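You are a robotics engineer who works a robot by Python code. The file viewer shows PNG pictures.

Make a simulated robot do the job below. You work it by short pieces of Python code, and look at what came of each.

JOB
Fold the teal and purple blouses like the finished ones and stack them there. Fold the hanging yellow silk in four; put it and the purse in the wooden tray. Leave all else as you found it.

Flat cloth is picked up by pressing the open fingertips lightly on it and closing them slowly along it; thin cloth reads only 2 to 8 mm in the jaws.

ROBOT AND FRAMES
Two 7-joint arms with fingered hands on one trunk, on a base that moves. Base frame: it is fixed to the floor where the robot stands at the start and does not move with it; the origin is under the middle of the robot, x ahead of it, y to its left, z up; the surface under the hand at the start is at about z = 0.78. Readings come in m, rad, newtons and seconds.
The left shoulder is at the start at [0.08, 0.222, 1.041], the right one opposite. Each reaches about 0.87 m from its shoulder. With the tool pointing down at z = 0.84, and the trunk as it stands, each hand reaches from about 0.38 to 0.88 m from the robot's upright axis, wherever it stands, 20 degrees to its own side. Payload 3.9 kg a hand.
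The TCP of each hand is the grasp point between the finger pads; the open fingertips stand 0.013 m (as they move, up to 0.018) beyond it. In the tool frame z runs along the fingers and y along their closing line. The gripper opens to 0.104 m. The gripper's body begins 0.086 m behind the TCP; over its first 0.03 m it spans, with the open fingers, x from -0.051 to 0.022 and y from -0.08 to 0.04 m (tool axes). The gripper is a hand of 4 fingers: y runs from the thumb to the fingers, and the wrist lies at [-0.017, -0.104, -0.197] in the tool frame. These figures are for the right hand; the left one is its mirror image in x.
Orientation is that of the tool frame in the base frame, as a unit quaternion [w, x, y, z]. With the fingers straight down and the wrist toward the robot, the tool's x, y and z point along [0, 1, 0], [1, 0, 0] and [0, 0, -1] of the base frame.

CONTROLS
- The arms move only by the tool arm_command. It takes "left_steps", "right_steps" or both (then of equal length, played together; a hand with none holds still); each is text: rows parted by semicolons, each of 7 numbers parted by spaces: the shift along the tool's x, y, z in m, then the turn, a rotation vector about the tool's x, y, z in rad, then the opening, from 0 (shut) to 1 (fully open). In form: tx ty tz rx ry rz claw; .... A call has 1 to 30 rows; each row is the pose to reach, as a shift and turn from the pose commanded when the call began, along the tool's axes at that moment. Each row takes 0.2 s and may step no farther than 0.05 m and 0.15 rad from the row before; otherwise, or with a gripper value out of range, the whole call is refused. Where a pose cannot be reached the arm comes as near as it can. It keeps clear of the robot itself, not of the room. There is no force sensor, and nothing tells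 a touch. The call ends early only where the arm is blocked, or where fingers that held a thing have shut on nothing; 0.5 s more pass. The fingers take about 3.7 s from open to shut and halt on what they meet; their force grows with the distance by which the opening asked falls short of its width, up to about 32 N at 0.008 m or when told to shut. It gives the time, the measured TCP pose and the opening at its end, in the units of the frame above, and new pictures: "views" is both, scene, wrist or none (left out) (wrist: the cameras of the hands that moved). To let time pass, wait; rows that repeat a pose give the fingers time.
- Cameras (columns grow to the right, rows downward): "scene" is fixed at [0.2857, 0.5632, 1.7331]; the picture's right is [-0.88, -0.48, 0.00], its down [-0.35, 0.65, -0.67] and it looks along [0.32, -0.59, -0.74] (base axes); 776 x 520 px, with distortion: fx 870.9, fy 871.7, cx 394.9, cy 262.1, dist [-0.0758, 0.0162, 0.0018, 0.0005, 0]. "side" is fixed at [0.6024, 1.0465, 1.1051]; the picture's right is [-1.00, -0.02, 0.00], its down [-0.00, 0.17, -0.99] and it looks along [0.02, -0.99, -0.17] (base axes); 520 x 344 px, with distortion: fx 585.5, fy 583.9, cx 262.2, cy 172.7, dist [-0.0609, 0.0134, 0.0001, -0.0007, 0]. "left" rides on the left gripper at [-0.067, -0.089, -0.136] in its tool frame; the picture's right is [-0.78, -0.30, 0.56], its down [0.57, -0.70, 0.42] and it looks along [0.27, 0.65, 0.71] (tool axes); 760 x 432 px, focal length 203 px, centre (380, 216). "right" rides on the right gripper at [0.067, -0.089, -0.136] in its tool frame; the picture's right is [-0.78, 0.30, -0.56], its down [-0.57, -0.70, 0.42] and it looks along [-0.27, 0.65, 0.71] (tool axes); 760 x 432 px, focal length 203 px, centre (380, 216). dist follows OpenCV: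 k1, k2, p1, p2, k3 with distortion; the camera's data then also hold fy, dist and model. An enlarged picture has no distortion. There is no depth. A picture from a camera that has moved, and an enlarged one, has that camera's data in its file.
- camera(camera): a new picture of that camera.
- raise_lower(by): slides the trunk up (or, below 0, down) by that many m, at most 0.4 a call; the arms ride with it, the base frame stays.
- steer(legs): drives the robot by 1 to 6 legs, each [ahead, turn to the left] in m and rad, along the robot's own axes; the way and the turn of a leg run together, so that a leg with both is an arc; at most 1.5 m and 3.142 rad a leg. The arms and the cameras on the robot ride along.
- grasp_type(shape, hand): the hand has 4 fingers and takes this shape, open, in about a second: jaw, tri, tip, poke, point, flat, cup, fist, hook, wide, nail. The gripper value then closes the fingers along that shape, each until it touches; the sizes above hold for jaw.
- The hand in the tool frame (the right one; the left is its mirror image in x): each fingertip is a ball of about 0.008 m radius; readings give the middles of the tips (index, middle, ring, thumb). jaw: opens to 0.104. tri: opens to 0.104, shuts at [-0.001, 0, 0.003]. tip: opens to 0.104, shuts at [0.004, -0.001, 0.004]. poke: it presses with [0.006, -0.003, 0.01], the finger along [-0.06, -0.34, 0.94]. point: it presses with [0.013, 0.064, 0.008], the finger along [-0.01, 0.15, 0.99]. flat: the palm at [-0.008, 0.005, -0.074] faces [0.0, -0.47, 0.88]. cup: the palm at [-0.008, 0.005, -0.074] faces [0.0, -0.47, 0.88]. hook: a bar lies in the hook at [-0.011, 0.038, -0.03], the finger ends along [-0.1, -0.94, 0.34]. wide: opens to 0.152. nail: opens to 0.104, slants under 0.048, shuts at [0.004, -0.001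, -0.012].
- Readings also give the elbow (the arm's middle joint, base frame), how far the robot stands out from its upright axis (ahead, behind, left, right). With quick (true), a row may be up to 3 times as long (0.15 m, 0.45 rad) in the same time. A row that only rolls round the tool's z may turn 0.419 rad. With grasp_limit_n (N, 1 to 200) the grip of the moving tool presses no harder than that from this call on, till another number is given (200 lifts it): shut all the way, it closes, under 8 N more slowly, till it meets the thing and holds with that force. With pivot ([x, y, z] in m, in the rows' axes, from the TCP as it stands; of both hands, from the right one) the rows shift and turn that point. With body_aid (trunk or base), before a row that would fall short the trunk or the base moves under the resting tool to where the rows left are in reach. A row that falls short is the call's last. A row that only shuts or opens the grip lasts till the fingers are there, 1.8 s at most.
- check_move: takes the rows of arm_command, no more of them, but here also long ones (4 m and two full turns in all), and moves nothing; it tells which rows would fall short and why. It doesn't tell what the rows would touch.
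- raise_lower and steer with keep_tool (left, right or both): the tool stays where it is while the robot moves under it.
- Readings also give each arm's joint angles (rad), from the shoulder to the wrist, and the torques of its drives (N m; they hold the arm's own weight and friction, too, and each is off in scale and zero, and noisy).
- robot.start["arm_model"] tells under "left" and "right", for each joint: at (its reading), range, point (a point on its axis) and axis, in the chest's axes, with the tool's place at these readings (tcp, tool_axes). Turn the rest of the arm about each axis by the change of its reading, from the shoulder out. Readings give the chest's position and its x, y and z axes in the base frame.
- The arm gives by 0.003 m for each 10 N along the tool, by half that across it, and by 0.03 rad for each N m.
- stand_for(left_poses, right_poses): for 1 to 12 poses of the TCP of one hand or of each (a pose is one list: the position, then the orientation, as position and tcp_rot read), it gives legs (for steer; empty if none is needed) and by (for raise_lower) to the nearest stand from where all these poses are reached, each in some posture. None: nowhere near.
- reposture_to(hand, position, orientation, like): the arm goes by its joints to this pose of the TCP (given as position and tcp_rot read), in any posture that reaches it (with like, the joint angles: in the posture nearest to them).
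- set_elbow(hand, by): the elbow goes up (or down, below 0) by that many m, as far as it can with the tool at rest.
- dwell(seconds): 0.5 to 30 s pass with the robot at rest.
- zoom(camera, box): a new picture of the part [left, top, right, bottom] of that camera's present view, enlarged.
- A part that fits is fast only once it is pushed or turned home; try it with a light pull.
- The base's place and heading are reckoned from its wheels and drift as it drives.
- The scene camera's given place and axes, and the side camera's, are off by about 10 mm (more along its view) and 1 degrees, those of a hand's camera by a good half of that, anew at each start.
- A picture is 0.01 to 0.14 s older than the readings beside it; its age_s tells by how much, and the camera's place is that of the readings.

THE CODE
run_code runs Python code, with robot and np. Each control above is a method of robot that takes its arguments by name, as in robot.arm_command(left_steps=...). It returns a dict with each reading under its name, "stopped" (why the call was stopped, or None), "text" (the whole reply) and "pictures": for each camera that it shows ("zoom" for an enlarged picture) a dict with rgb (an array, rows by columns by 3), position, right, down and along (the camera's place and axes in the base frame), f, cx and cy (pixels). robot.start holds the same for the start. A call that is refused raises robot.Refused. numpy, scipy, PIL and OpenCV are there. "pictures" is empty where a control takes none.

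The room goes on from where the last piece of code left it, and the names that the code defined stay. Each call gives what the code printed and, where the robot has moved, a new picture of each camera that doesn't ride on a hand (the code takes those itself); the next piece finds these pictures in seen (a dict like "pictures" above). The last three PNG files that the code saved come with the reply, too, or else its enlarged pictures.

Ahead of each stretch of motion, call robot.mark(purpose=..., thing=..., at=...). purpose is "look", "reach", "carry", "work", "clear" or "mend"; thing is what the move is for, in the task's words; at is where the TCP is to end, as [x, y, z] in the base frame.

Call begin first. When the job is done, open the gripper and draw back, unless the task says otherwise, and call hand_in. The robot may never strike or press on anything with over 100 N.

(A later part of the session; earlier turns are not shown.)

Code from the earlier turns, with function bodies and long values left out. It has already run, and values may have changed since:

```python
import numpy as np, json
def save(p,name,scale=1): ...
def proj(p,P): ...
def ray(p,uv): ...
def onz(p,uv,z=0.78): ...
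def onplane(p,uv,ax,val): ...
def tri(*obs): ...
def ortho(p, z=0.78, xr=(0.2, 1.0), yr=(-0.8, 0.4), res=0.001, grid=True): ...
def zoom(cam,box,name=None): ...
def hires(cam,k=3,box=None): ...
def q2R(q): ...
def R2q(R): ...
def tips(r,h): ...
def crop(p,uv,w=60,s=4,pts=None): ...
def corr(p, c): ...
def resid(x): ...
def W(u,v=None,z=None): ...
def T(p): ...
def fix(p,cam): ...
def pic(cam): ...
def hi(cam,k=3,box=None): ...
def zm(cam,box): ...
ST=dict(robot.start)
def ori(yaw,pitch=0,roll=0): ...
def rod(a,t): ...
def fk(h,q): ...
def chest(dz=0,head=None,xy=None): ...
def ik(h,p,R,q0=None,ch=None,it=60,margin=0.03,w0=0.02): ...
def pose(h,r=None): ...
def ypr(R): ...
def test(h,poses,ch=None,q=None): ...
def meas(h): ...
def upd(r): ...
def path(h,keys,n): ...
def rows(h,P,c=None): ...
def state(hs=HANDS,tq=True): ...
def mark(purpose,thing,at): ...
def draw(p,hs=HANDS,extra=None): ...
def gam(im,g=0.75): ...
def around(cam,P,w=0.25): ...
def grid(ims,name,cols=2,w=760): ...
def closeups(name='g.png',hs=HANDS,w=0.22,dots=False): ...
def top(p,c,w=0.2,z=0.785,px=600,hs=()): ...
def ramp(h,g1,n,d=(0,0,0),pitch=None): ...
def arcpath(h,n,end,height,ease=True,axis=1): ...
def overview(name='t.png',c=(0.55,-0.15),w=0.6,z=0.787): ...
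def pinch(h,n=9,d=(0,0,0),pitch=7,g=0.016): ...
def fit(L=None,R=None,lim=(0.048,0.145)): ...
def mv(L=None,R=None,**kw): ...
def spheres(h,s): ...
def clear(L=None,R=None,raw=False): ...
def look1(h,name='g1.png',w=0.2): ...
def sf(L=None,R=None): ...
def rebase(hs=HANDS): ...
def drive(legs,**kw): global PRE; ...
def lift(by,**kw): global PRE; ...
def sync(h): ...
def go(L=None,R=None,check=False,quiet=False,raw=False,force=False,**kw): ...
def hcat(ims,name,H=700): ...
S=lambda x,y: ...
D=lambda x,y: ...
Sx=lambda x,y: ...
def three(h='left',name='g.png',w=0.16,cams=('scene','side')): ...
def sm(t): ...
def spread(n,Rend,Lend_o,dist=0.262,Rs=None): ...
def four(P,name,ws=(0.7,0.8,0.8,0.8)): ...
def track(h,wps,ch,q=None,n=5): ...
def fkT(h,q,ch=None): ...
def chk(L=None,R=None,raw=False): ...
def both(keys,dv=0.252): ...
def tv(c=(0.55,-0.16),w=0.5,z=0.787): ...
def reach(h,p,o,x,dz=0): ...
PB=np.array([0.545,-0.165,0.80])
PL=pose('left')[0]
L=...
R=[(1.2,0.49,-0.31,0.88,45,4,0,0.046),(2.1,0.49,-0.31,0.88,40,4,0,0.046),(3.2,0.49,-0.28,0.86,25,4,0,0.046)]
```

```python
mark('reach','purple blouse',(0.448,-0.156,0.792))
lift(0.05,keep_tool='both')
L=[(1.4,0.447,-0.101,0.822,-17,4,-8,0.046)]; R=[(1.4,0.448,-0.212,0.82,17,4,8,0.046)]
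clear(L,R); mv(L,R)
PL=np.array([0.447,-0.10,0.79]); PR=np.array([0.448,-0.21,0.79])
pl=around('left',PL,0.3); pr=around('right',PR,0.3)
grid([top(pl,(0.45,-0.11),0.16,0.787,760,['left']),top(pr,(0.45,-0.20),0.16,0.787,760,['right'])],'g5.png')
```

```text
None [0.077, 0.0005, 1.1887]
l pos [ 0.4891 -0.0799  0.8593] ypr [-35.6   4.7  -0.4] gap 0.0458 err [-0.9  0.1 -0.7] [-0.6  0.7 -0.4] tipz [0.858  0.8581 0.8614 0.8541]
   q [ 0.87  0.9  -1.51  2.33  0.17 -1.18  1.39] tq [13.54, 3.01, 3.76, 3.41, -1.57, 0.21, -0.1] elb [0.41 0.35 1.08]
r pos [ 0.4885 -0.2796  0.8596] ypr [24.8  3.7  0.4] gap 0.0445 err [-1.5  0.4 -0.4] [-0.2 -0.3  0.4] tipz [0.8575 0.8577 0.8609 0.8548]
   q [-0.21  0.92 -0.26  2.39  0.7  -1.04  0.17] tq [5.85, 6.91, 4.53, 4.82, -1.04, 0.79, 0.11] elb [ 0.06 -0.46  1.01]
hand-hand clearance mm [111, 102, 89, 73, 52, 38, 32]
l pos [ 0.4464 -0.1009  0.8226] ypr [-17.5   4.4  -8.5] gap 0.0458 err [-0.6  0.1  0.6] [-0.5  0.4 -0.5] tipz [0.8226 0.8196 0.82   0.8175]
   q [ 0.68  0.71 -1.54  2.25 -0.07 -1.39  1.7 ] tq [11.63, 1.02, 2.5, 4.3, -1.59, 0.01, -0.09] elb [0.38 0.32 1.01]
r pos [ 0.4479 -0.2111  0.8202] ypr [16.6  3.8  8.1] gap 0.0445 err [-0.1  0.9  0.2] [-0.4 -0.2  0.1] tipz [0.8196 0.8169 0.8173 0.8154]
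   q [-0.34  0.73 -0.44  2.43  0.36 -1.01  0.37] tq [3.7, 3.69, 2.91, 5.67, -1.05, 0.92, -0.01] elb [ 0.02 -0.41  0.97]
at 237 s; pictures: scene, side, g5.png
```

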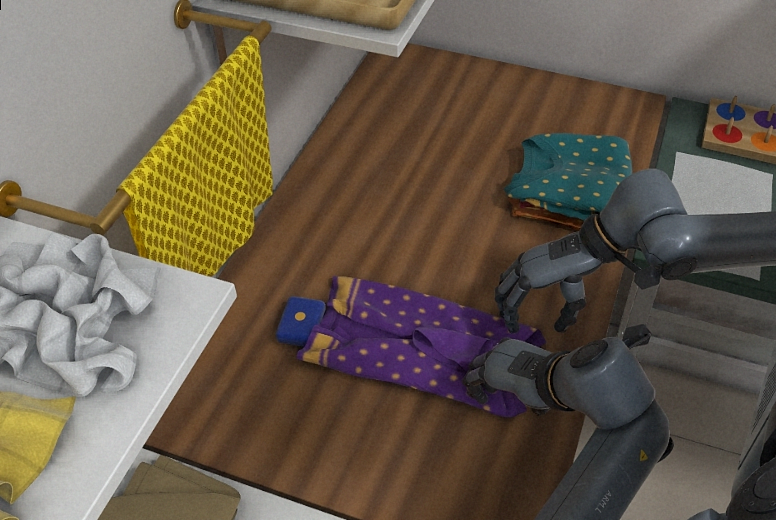

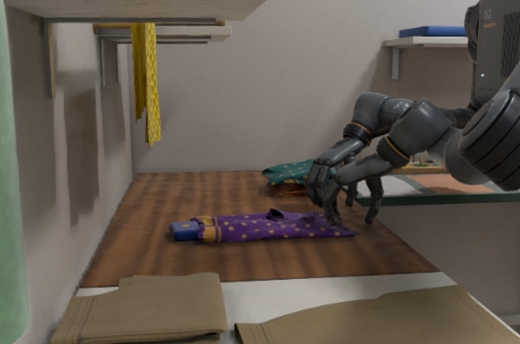

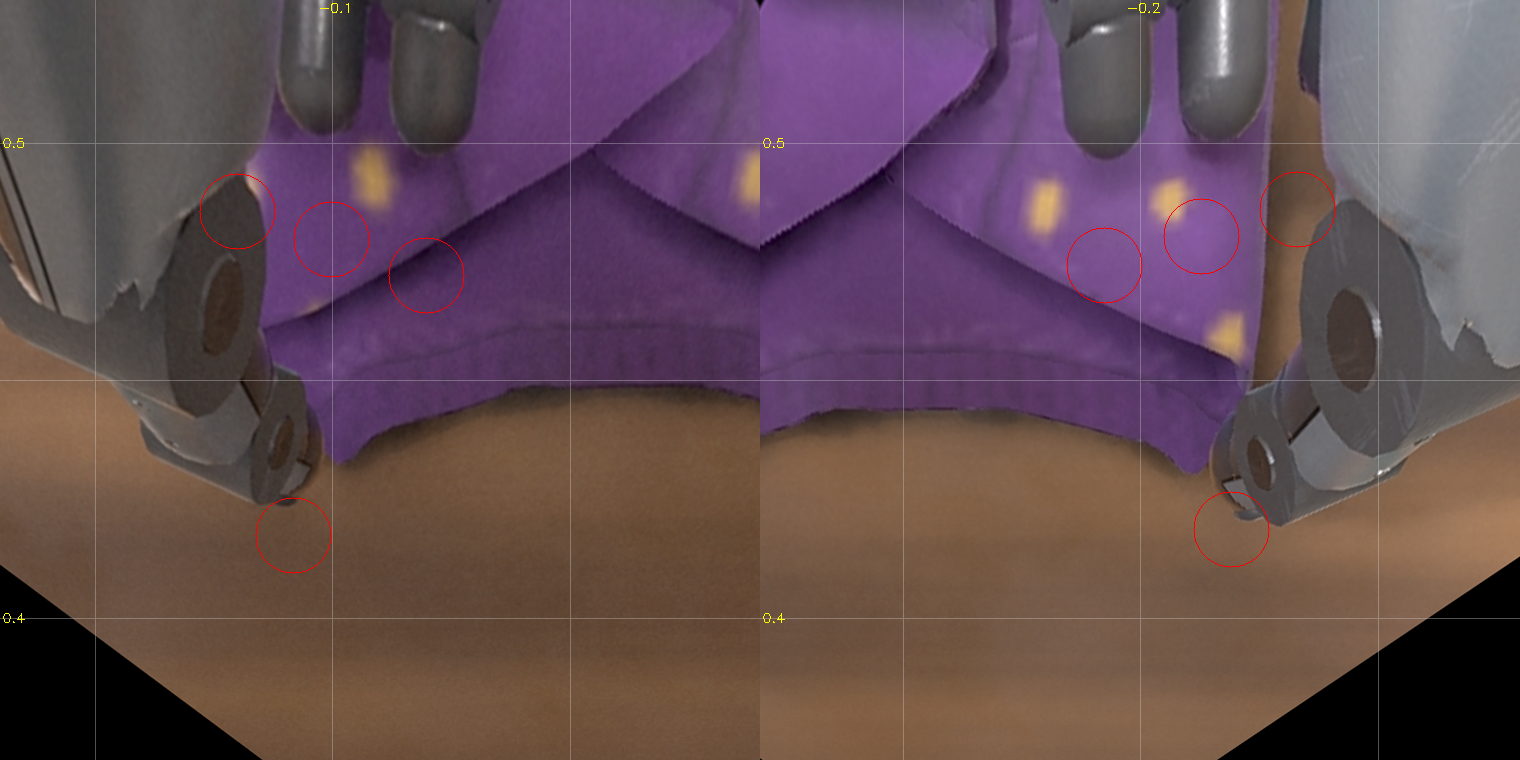

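```python
go([(0.8,0.453,-0.101,0.7950,-17,5.5,-8,0.044)],[(0.8,0.452,-0.212,0.7915,17,5.5,8,0.044)])
go(pinch('left',6,(0.002,0,0),9),pinch('right',6,(0.002,0,0),9),raw=True)
print(ST['left_fingertips'],ST['right_fingertips'])
closeups('g6.png',w=0.2)
```

```text
l pos [ 0.4514 -0.1013  0.8008] ypr [-18.1   6.   -8.1] gap 0.0448 err [-1.6 -0.3  5.8] [-1.1  0.5 -0.1] tipz [0.8013 0.7982 0.7997 0.7956]
   q [ 0.67  0.7  -1.58  2.18 -0.13 -1.33  1.73] tq [7.25, 2.9, 0.7, 1.2, 0.31, -0.05, -0.19] elb [0.38 0.32 1.01]
r pos [ 0.4507 -0.2106  0.7957] ypr [16.8  5.2  8. ] gap 0.0443 err [-1.3  1.4  4.2] [-0.2 -0.3  0. ] tipz [0.7961 0.7926 0.7936 0.7892]
   q [-0.35  0.7  -0.47  2.35  0.33 -0.92  0.34] tq [1.97, 3.74, 1.37, 3.98, -0.35, 0.39, 0.04] elb [ 0.02 -0.4   0.97]
l pos [ 0.4543 -0.1021  0.7993] ypr [-17.9  10.   -8.3] gap 0.0065 err [-0.7 -1.1  4.3] [-0.9  1.  -0.3] tipz [0.7993 0.7977 0.7961 0.8027]
   q [ 0.65  0.7  -1.6   2.16 -0.24 -1.33  1.77] tq [7.71, 1.81, 0.73, 2.55, 0.07, -0.28, -0.17] elb [0.37 0.32 1.  ]
r pos [ 0.4529 -0.211   0.7949] ypr [16.6  9.   7.9] gap 0.0032 err [-1.1  1.   3.4] [-0.4  0.  -0.1] tipz [0.7943 0.7922 0.7902 0.7959]
   q [-0.4   0.69 -0.46  2.35  0.29 -0.83  0.32] tq [0.87, 3.65, 1.71, 4.26, -0.68, 0.16, 0.0] elb [ 0.   -0.4   0.97]
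[[-0.0081, 0.0098, 0.0029], [0.0111, 0.0121, 0.0021], [0.0299, 0.0085, 0.0004], [0.0012, 0.0056, -0.0027]] [[0.0072, 0.0065, 0.0027], [-0.0113, 0.0098, 0.0027], [-0.03, 0.0038, 0.0012], [-0.0014, 0.0, -0.0012]]
at 241 s; pictures: scene, side, g6.png
```

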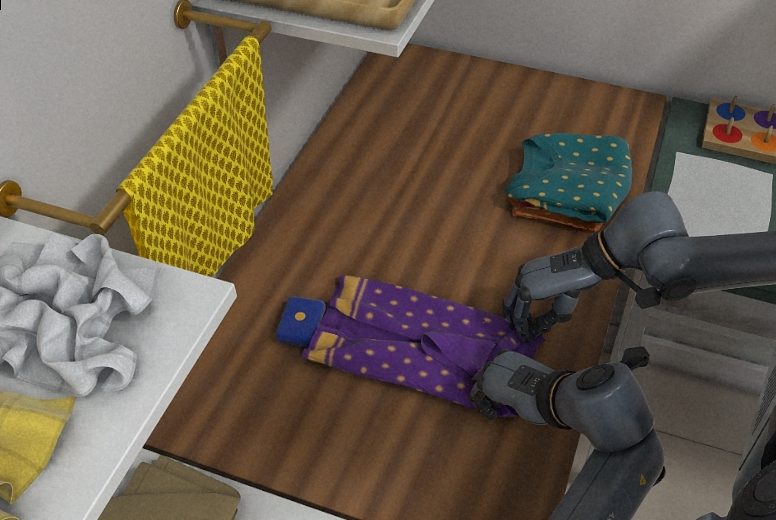

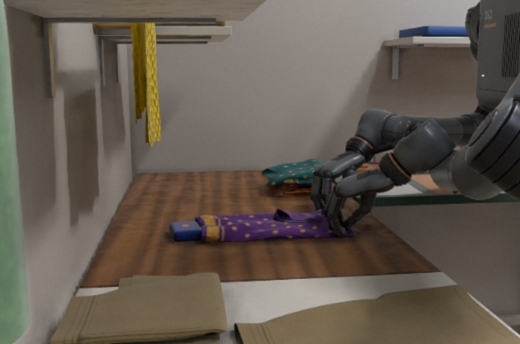

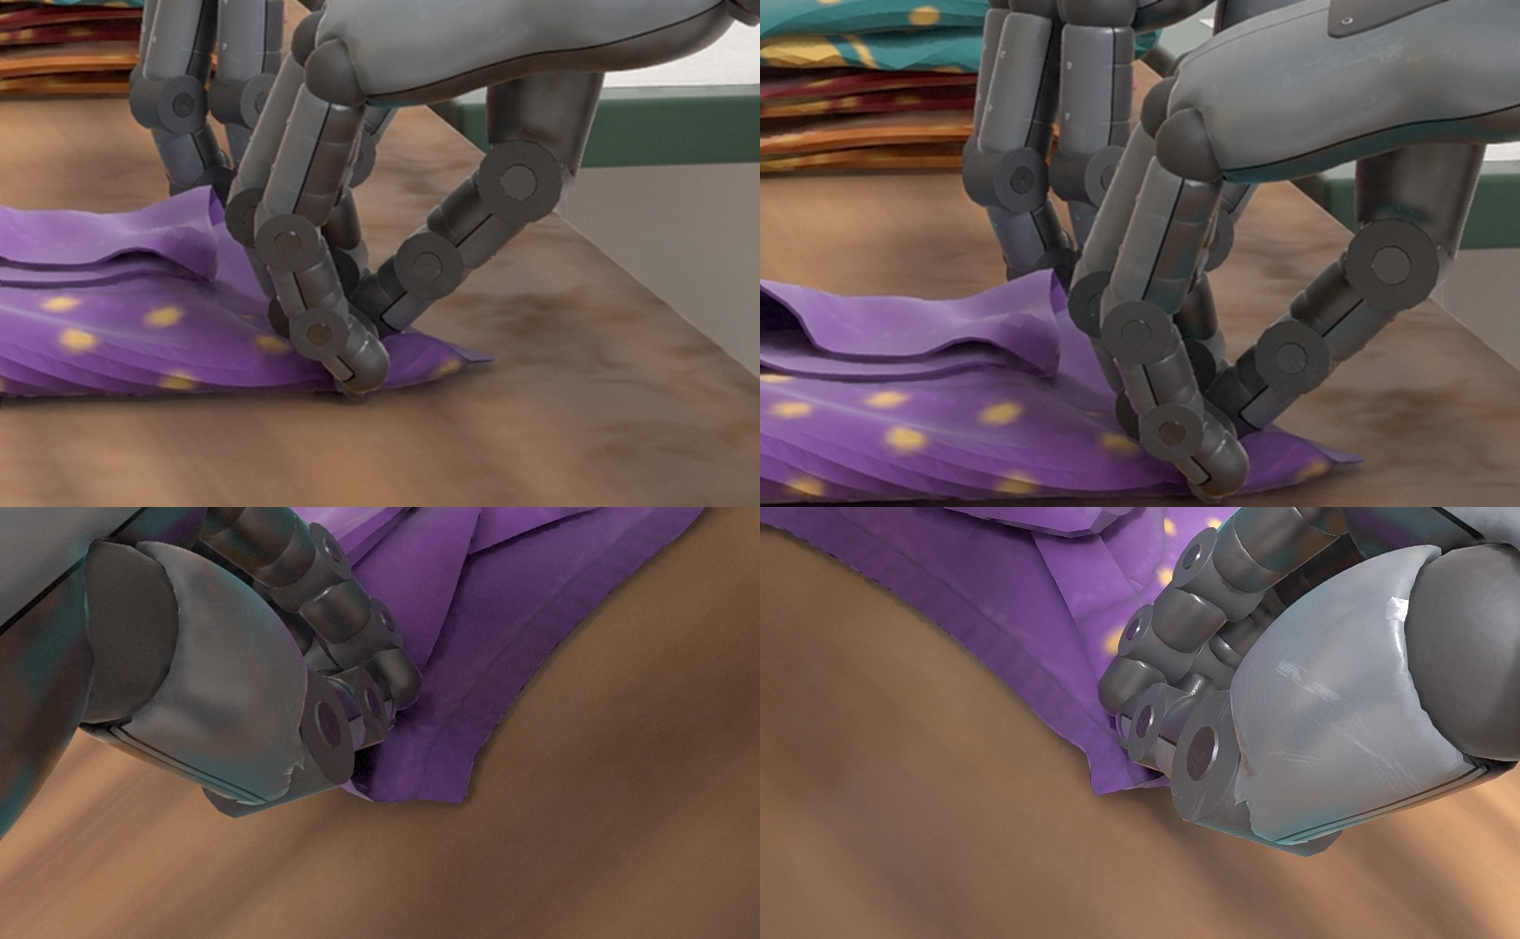

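```python
mark('mend','purple blouse',(0.445,-0.156,0.81))
go([(0.6,0.454,-0.101,0.802,-17,6,-8,0.014),(1.8,0.446,-0.101,0.815,-17,8,-6,0.044)],[(0.6,0.453,-0.212,0.798,17,6,8,0.014),(1.8,0.446,-0.212,0.811,17,8,6,0.044)])
pl=around('left',PL,0.3); pr=around('right',PR,0.3)
grid([top(pl,(0.45,-0.11),0.16,0.787,760,['left']),top(pr,(0.45,-0.20),0.16,0.787,760,['right']),gam(around('side',(0.45,-0.1,0.795),0.16)['rgb']),gam(around('left',PL,0.2)['rgb'])],'g7.png')
```

```text
l pos [ 0.4454 -0.1009  0.8149] ypr [-17.6   8.7  -6.4] gap 0.0416 err [-0.6  0.1 -0.1] [-0.6  0.7 -0.4] tipz [0.8157 0.8142 0.8158 0.8076]
   q [ 0.67  0.69 -1.6   2.22 -0.19 -1.42  1.73] tq [9.83, 0.15, 2.4, 4.48, -1.78, 0.13, -0.13] elb [0.38 0.32 1.01]
r pos [ 0.4451 -0.2109  0.8115] ypr [16.8  7.7  6.3] gap 0.0422 err [-0.9  1.1  0.5] [-0.2 -0.3  0.3] tipz [0.8128 0.8103 0.8113 0.8045]
   q [-0.41  0.7  -0.46  2.42  0.26 -0.9   0.34] tq [2.42, 3.02, 2.33, 5.87, -1.22, 0.95, 0.03] elb [ 0.   -0.4   0.97]
at 243 s; pictures: scene, side, g7.png
```

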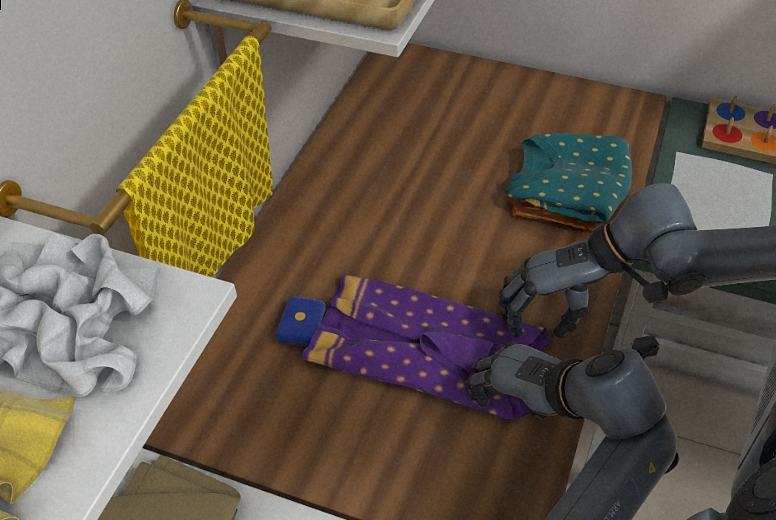

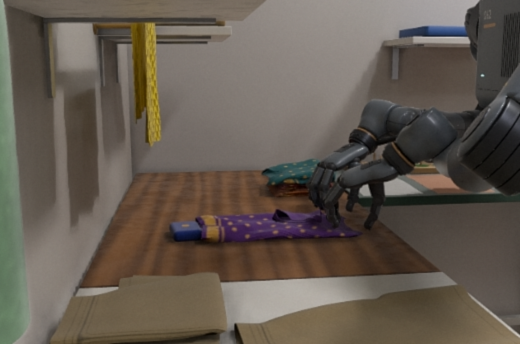

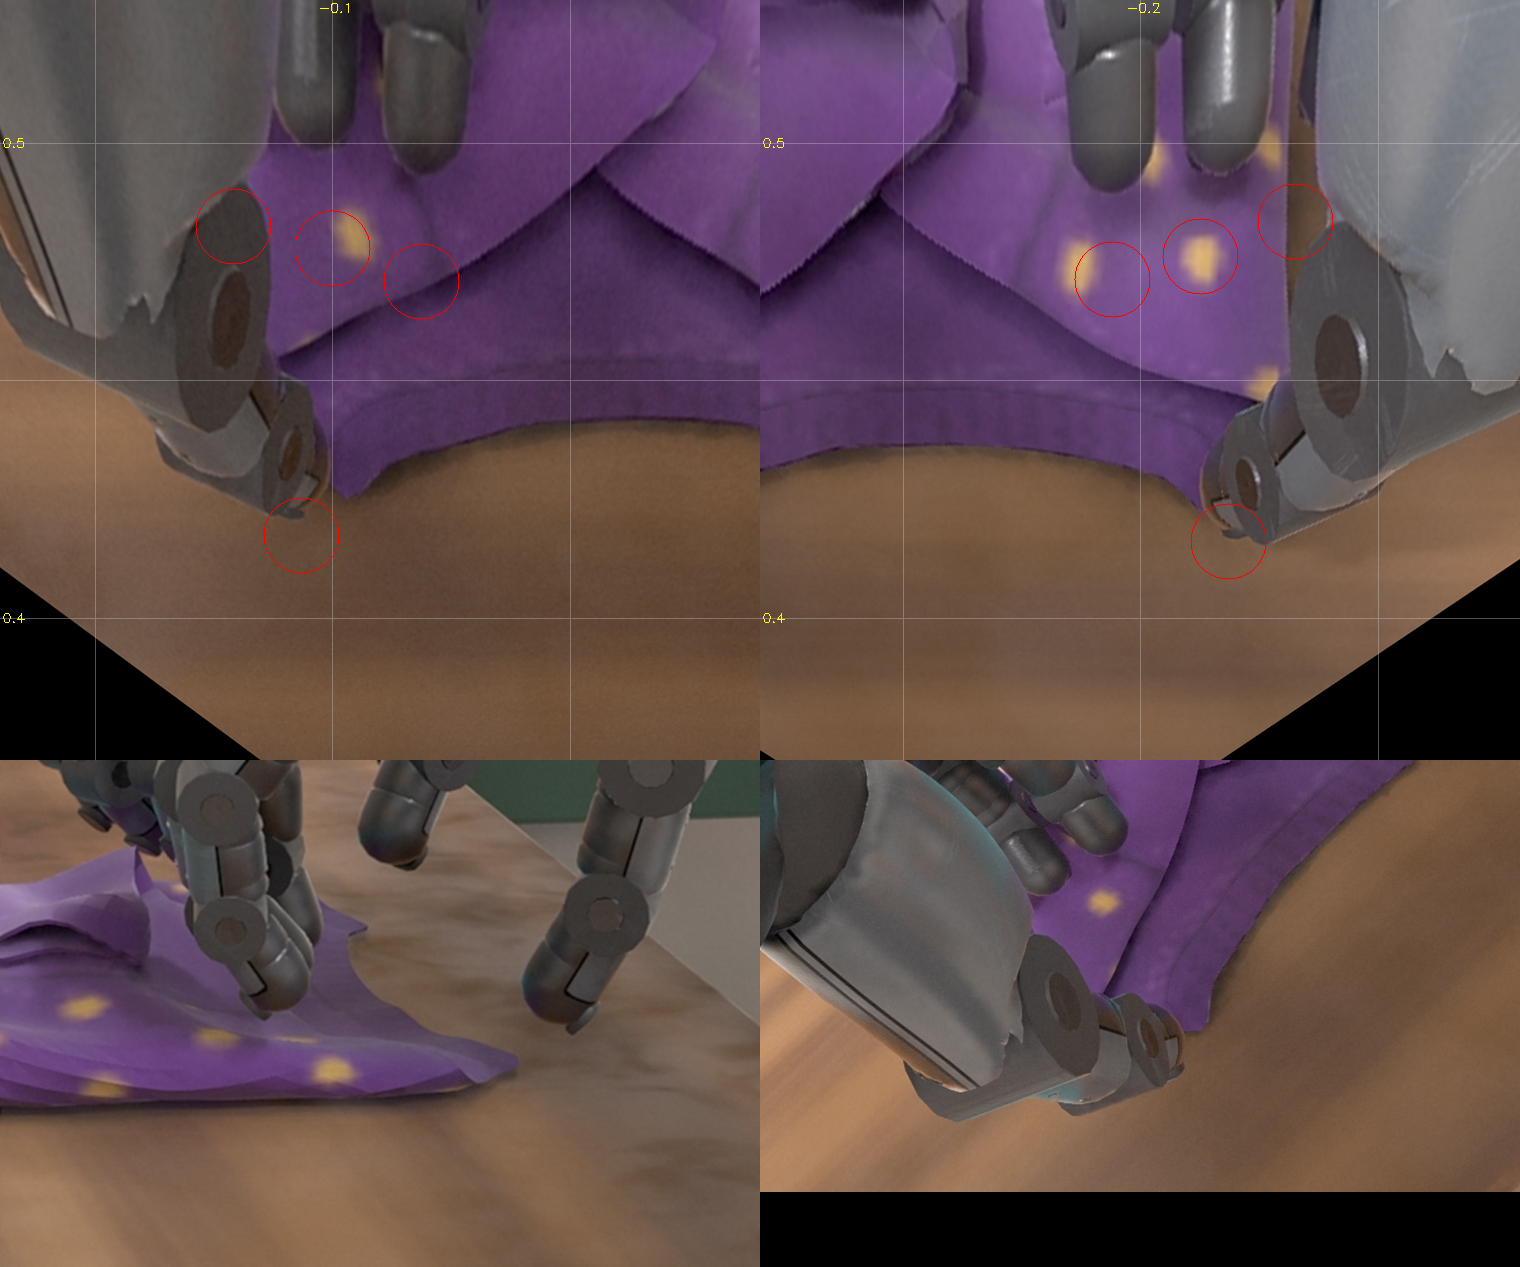

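```python
go([(0.6,0.443,-0.102,0.7975,-17,9,-5,0.044)],[(0.6,0.439,-0.212,0.792,17,9,5,0.044)])
Lp=pinch('left',7,(0.003,0,-0.0005),18); Rp=pinch('right',7,(0.003,0,-0.0005),18)
go(Lp[:7],Rp[:7],raw=True)
closeups('g8.png',w=0.16)
```

```text
l pos [ 0.4411 -0.1025  0.8026] ypr [-17.9   9.4  -5.8] gap 0.042 err [-1.9 -0.5  5.1] [-0.9  0.4 -0.8] tipz [0.8037 0.8024 0.8042 0.7951]
   q [ 0.65  0.66 -1.62  2.17 -0.23 -1.41  1.74] tq [8.06, 2.01, 0.77, 2.62, 0.13, 0.28, -0.22] elb [0.37 0.31 1.  ]
r pos [ 0.4383 -0.2108  0.7972] ypr [16.4  8.8  5.3] gap 0.0426 err [-0.7  1.2  5.2] [-0.6 -0.2  0.3] tipz [0.7989 0.7967 0.7981 0.7892]
   q [-0.45  0.68 -0.48  2.39  0.2  -0.84  0.33] tq [-0.82, 2.74, 0.49, 3.54, -0.27, 0.04, -0.01] elb [-0.01 -0.39  0.97]
l pos [ 0.4457 -0.1029  0.801 ] ypr [-17.8  18.7  -5.8] gap 0.0152 err [-0.3 -0.9  4. ] [-0.8  0.7 -0.8] tipz [0.803  0.8016 0.8028 0.7965]
   q [ 0.63  0.65 -1.7   2.11 -0.46 -1.42  1.84] tq [6.65, 1.72, 0.12, 3.21, 0.47, 0.08, -0.28] elb [0.37 0.31 1.  ]
r pos [ 0.4414 -0.2103  0.7923] ypr [16.7 17.7  5.1] gap 0.0139 err [-0.6  1.7  0.8] [-0.3 -0.3  0.1] tipz [0.7945 0.7926 0.7936 0.7922]
   q [-0.56  0.63 -0.47  2.34  0.12 -0.58  0.28] tq [-0.18, 2.37, 1.74, 5.82, -1.04, 0.65, 0.11] elb [-0.04 -0.37  0.98]
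at 247 s; pictures: scene, side, g8.png
```

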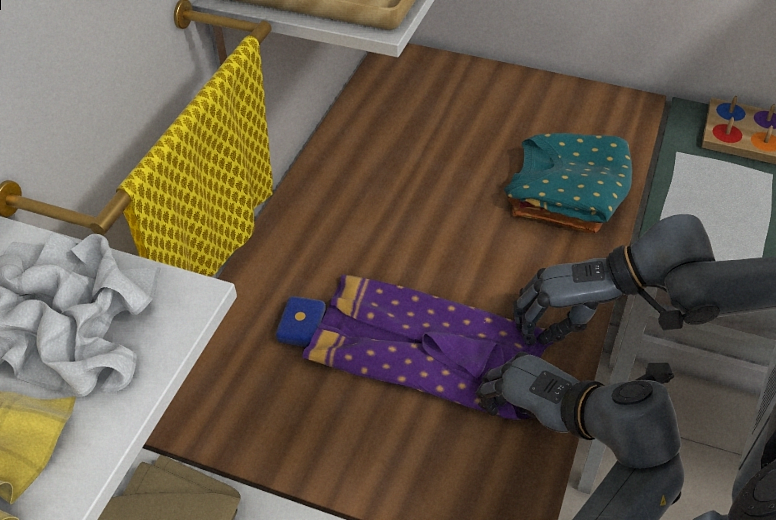

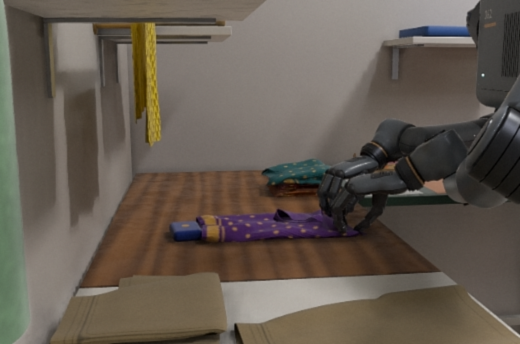

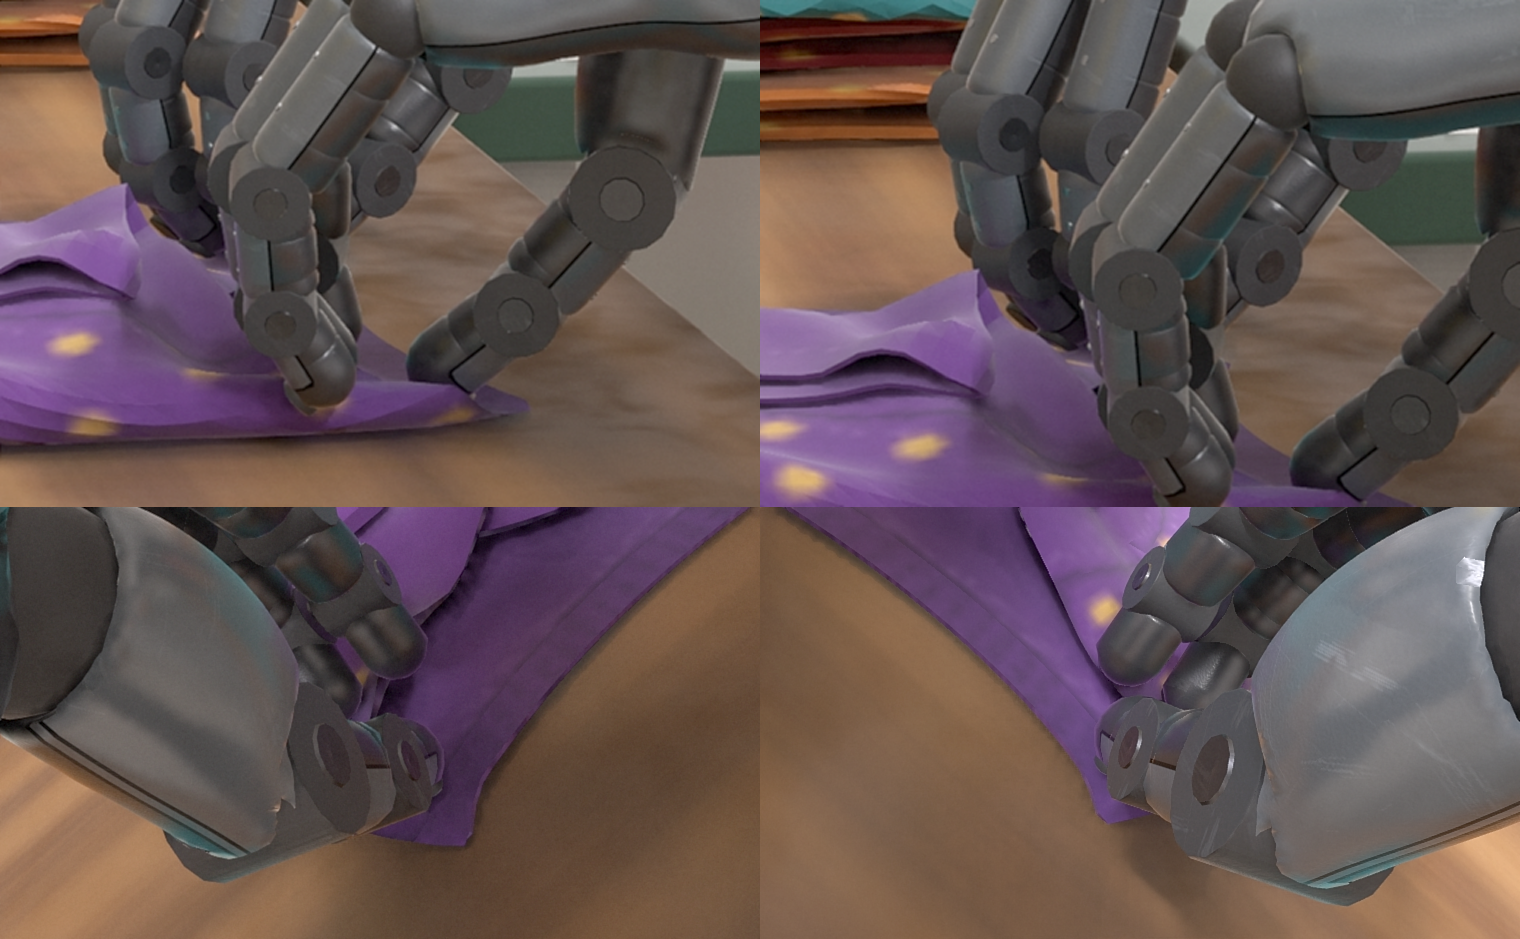

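```python
mark('work','purple blouse',(0.345,-0.145,0.80))
go(Lp[7:],Rp[7:],raw=True)
print(ST['left_fingertips'],ST['right_fingertips'])
go([(0.8,0.425,-0.102,0.808,-17,16,-5,0)],[(0.8,0.421,-0.212,0.803,17,16,5,0)])
print(ST['left_fingertips'],ST['right_fingertips'])
closeups('g9.png',w=0.18)
```

```text
l pos [ 0.4457 -0.1029  0.8012] ypr [-17.9  18.9  -5.3] gap 0.0 err [-0.3 -0.9  4.2] [-0.9  0.9 -0.3] tipz [0.7984 0.7974 0.7989 0.7997]
   q [ 0.64  0.65 -1.7   2.11 -0.46 -1.43  1.83] tq [6.65, 1.05, 0.0, 2.54, 0.32, -0.06, -0.11] elb [0.37 0.31 1.  ]
r pos [ 0.4407 -0.2106  0.7933] ypr [16.7 17.8  5.2] gap 0.003 err [-1.3  1.4  1.8] [-0.3 -0.2  0.2] tipz [0.7931 0.7921 0.7917 0.796 ]
   q [-0.56  0.63 -0.47  2.34  0.12 -0.59  0.28] tq [0.09, 2.42, 1.52, 5.36, -0.91, 0.61, 0.04] elb [-0.04 -0.37  0.98]
[[-0.0066, 0.0045, 0.0052], [0.0108, 0.0019, 0.0036], [0.0287, 0.001, 0.0], [0.0003, -0.0002, 0.0015]] [[0.0071, 0.0076, 0.0033], [-0.0113, 0.0109, 0.0037], [-0.0297, 0.0043, 0.0002], [0.0004, 0.002, -0.0022]]
l pos [ 0.4246 -0.1013  0.808 ] ypr [-17.6  16.7  -5.6] gap 0.0 err [-0.4  0.7  0. ] [-0.6  0.7 -0.6] tipz [0.805  0.8039 0.8055 0.8065]
   q [ 0.61  0.64 -1.7   2.17 -0.45 -1.48  1.8 ] tq [8.64, -0.77, 2.03, 4.36, -1.71, -0.04, -0.09] elb [0.36 0.31 0.99]
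r pos [ 0.4201 -0.2105  0.804 ] ypr [16.6 15.9  4.9] gap 0.0025 err [-0.9  1.5  1. ] [-0.4 -0.1 -0.1] tipz [0.8035 0.8025 0.8018 0.8072]
   q [-0.62  0.66 -0.46  2.42  0.1  -0.63  0.29] tq [0.71, 2.74, 1.81, 6.04, -1.03, 1.06, 0.07] elb [-0.05 -0.37  0.99]
[[-0.0066, 0.0045, 0.0052], [0.011, 0.0012, 0.0035], [0.0287, 0.001, 0.0], [0.0003, -0.0002, 0.0015]] [[0.0071, 0.0076, 0.0033], [-0.0113, 0.0109, 0.0037], [-0.0297, 0.0029, 0.0005], [-0.0002, 0.0031, -0.0025]]
at 250 s; pictures: scene, side, g9.png
```

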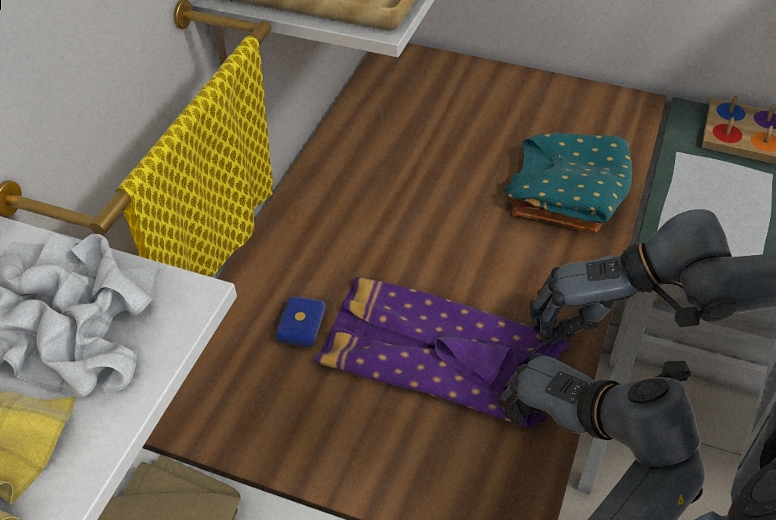

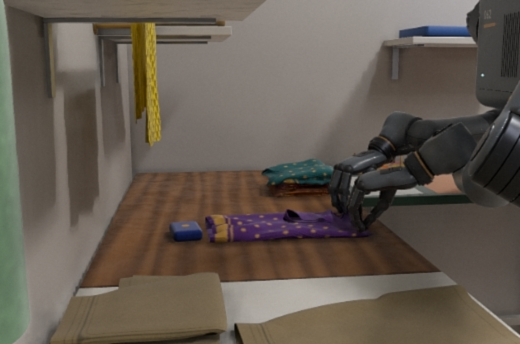

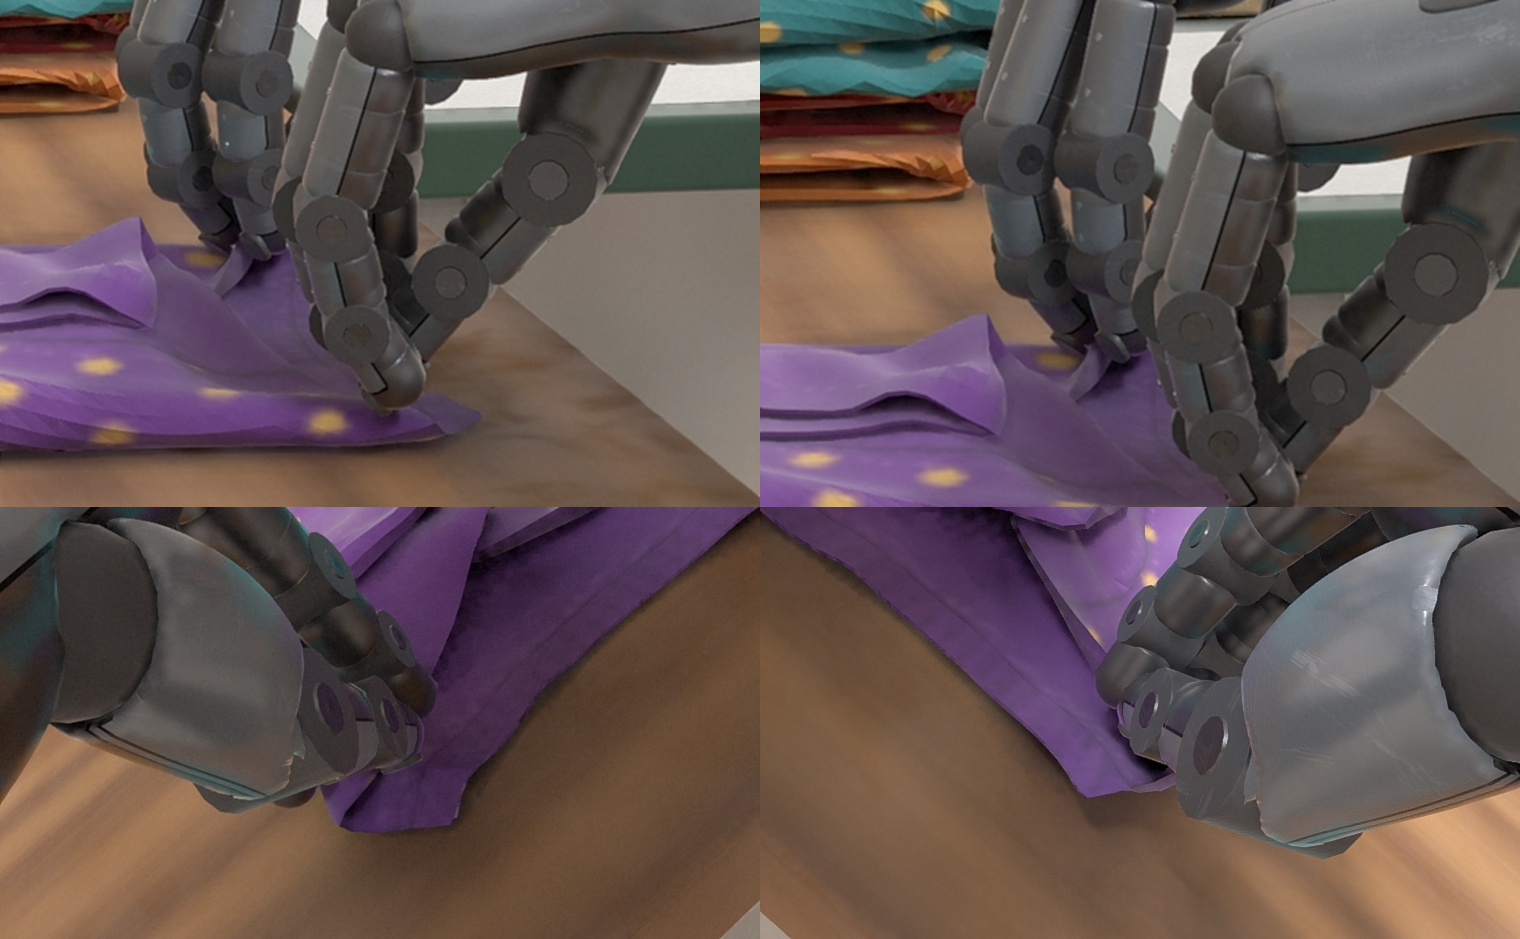

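```python
go([(0.6,0.436,-0.100,0.7985,-17,12,-5,0)],[(0.6,0.421,-0.212,0.800,17,16,5,0)])
drive([[-0.078,0]])
PL=pose('left')[0]; PR=pose('right')[0]
pl=around('left',PL,0.3); pr=around('right',PR,0.3)
grid([tv((0.5,-0.15),0.45)[0],top(pr,(0.36,-0.18),0.2,0.785,760,['right']),gam(around('side',(0.36,-0.1,0.795),0.2)['rgb']),gam(around('left',PL,0.25)['rgb'])],'g1.png')
```

```text
l pos [ 0.435  -0.1006  0.8014] ypr [-17.7  12.7  -5.4] gap 0.0 err [-1.  -0.6  2.9] [-0.7  0.7 -0.4] tipz [0.798  0.7972 0.7986 0.7994]
   q [ 0.64  0.66 -1.67  2.16 -0.33 -1.44  1.78] tq [8.3, 1.18, 1.57, 2.48, -0.47, -0.07, -0.15] elb [0.37 0.31 1.  ]
r pos [ 0.42   -0.2107  0.8008] ypr [16.6 16.   5. ] gap 0.0023 err [-1.   1.3  0.8] [-0.4  0.   0. ] tipz [0.8003 0.7993 0.7985 0.804 ]
   q [-0.62  0.66 -0.46  2.41  0.1  -0.62  0.29] tq [0.25, 1.51, 1.67, 6.17, -1.12, 0.94, 0.07] elb [-0.05 -0.37  0.99]
None [-0.0044, -0.0001, -0.002] [-0.0053, 0.0002, 1.1891]
l pos [ 0.3557 -0.0903  0.8016] ypr [-17.7  12.9  -5.4] gap 0.0 err [-1.  -0.6  2.9] [-0.7  0.9 -0.4] tipz [0.7994 0.7972 0.7988 0.8004]
   q [ 0.64  0.66 -1.67  2.16 -0.33 -1.43  1.78] tq [7.78, 1.12, 0.65, 2.98, -0.38, 0.2, -0.15] elb [0.29 0.32 1.  ]
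r pos [ 0.34   -0.2002  0.8011] ypr [16.6 16.   5. ] gap 0.0023 err [-1.   1.3  0.8] [-0.4  0.   0. ] tipz [0.8006 0.7996 0.7988 0.8043]
   q [-0.62  0.66 -0.46  2.41  0.1  -0.62  0.29] tq [-0.01, 2.4, 1.7, 6.34, -1.27, 1.02, 0.06] elb [-0.13 -0.36  0.99]
at 254 s; pictures: scene, side, g1.png
```

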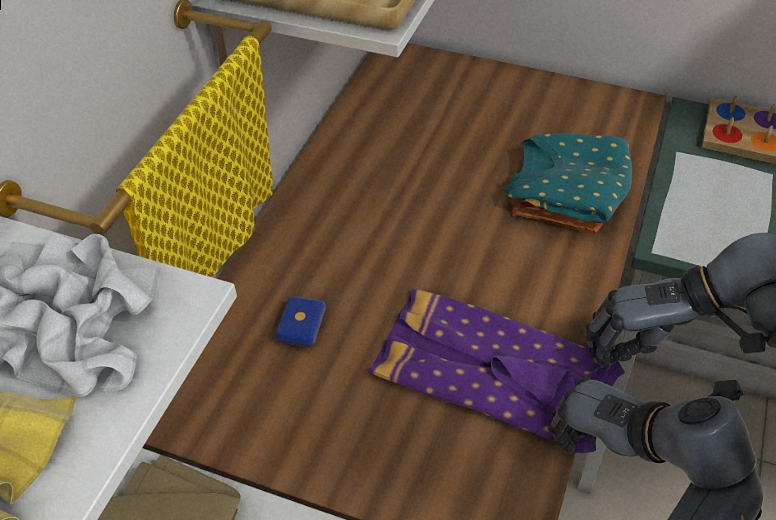

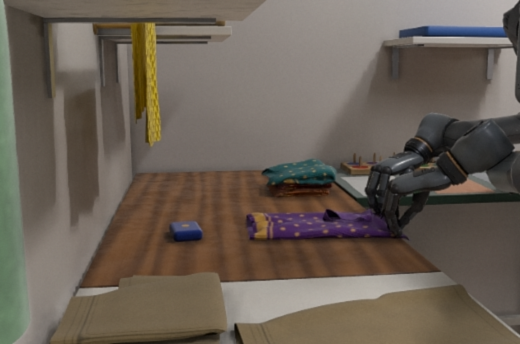

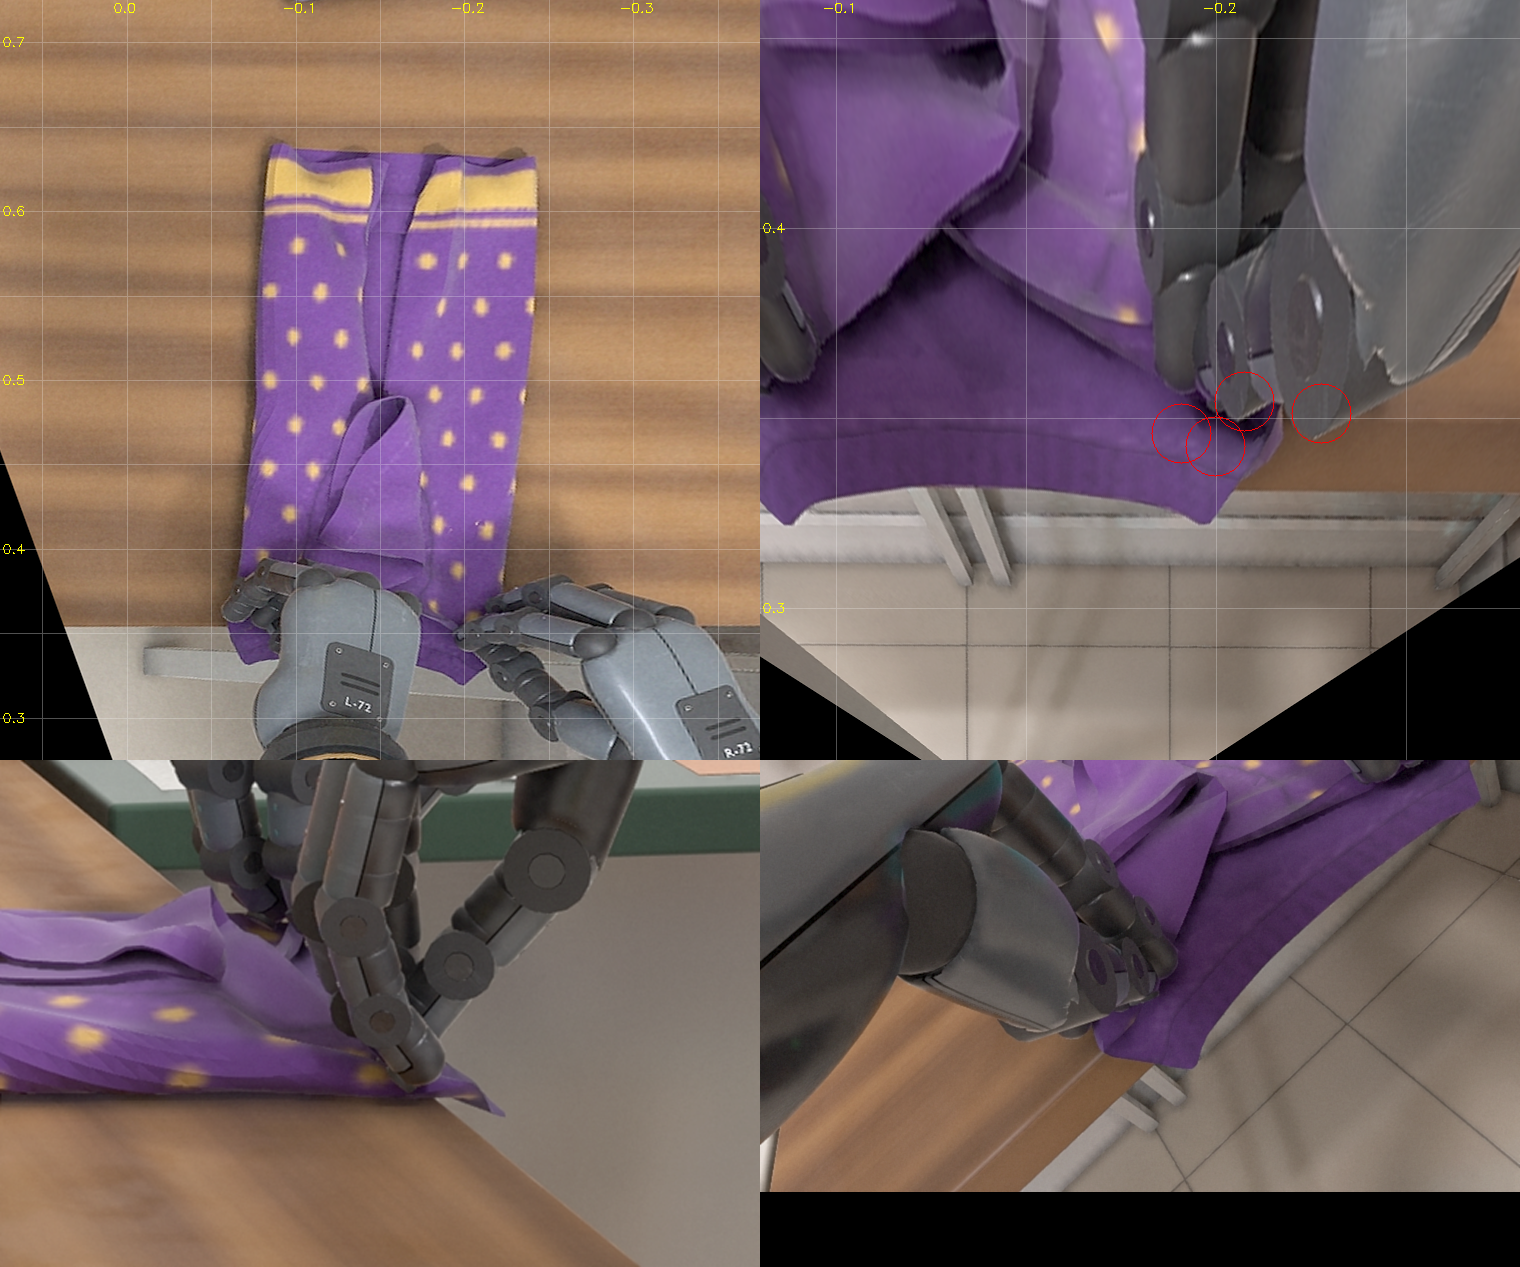

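```python
mark('reach','purple blouse',(0.345,-0.143,0.795))
L=[(0.6,0.355,-0.090,0.808,-17,14,-5,0.014),(1.6,0.338,-0.084,0.815,-17,22,-5,0.04),(2.2,0.331,-0.082,0.796,-17,27,-5,0.04),(2.8,0.352,-0.087,0.795,-17,28,-5,0.04)]
R=[(0.6,0.340,-0.201,0.804,17,17,5,0.014),(1.6,0.328,-0.205,0.811,17,22,5,0.04),(2.2,0.324,-0.207,0.791,17,27,5,0.04),(2.8,0.347,-0.201,0.790,17,28,5,0.04)]
clear(L,R); print(chk(L,R)); mv(L,R)
closeups('g2.png',w=0.16)
```

```text
hand-hand clearance mm [32, 32, 32, 33, 35, 38, 41, 44, 46, 48, 50, 47, 42, 39]
every row is in reach
l pos [ 0.3518 -0.0873  0.7973] ypr [-17.8  28.3  -5.4] gap 0.0397 err [-0.2 -0.3  2.3] [-0.8  0.3 -0.4] tipz [0.8088 0.8058 0.8073 0.7809]
   q [ 0.59  0.62 -1.78  2.04 -0.71 -1.49  1.94] tq [8.54, 0.37, 1.84, 4.04, -1.7, -0.18, -0.09] elb [0.27 0.32 0.98]
r pos [ 0.3469 -0.1998  0.7904] ypr [16.6 27.8  4.9] gap 0.0384 err [-0.1  1.2  0.4] [-0.4 -0.2 -0.1] tipz [0.8003 0.7983 0.8009 0.7744]
   q [-0.71  0.57 -0.46  2.3   0.06 -0.28  0.21] tq [-0.39, 2.26, 1.45, 6.12, -0.93, 1.02, 0.12] elb [-0.16 -0.34  0.99]
at 257 s; pictures: scene, side, g2.png
```

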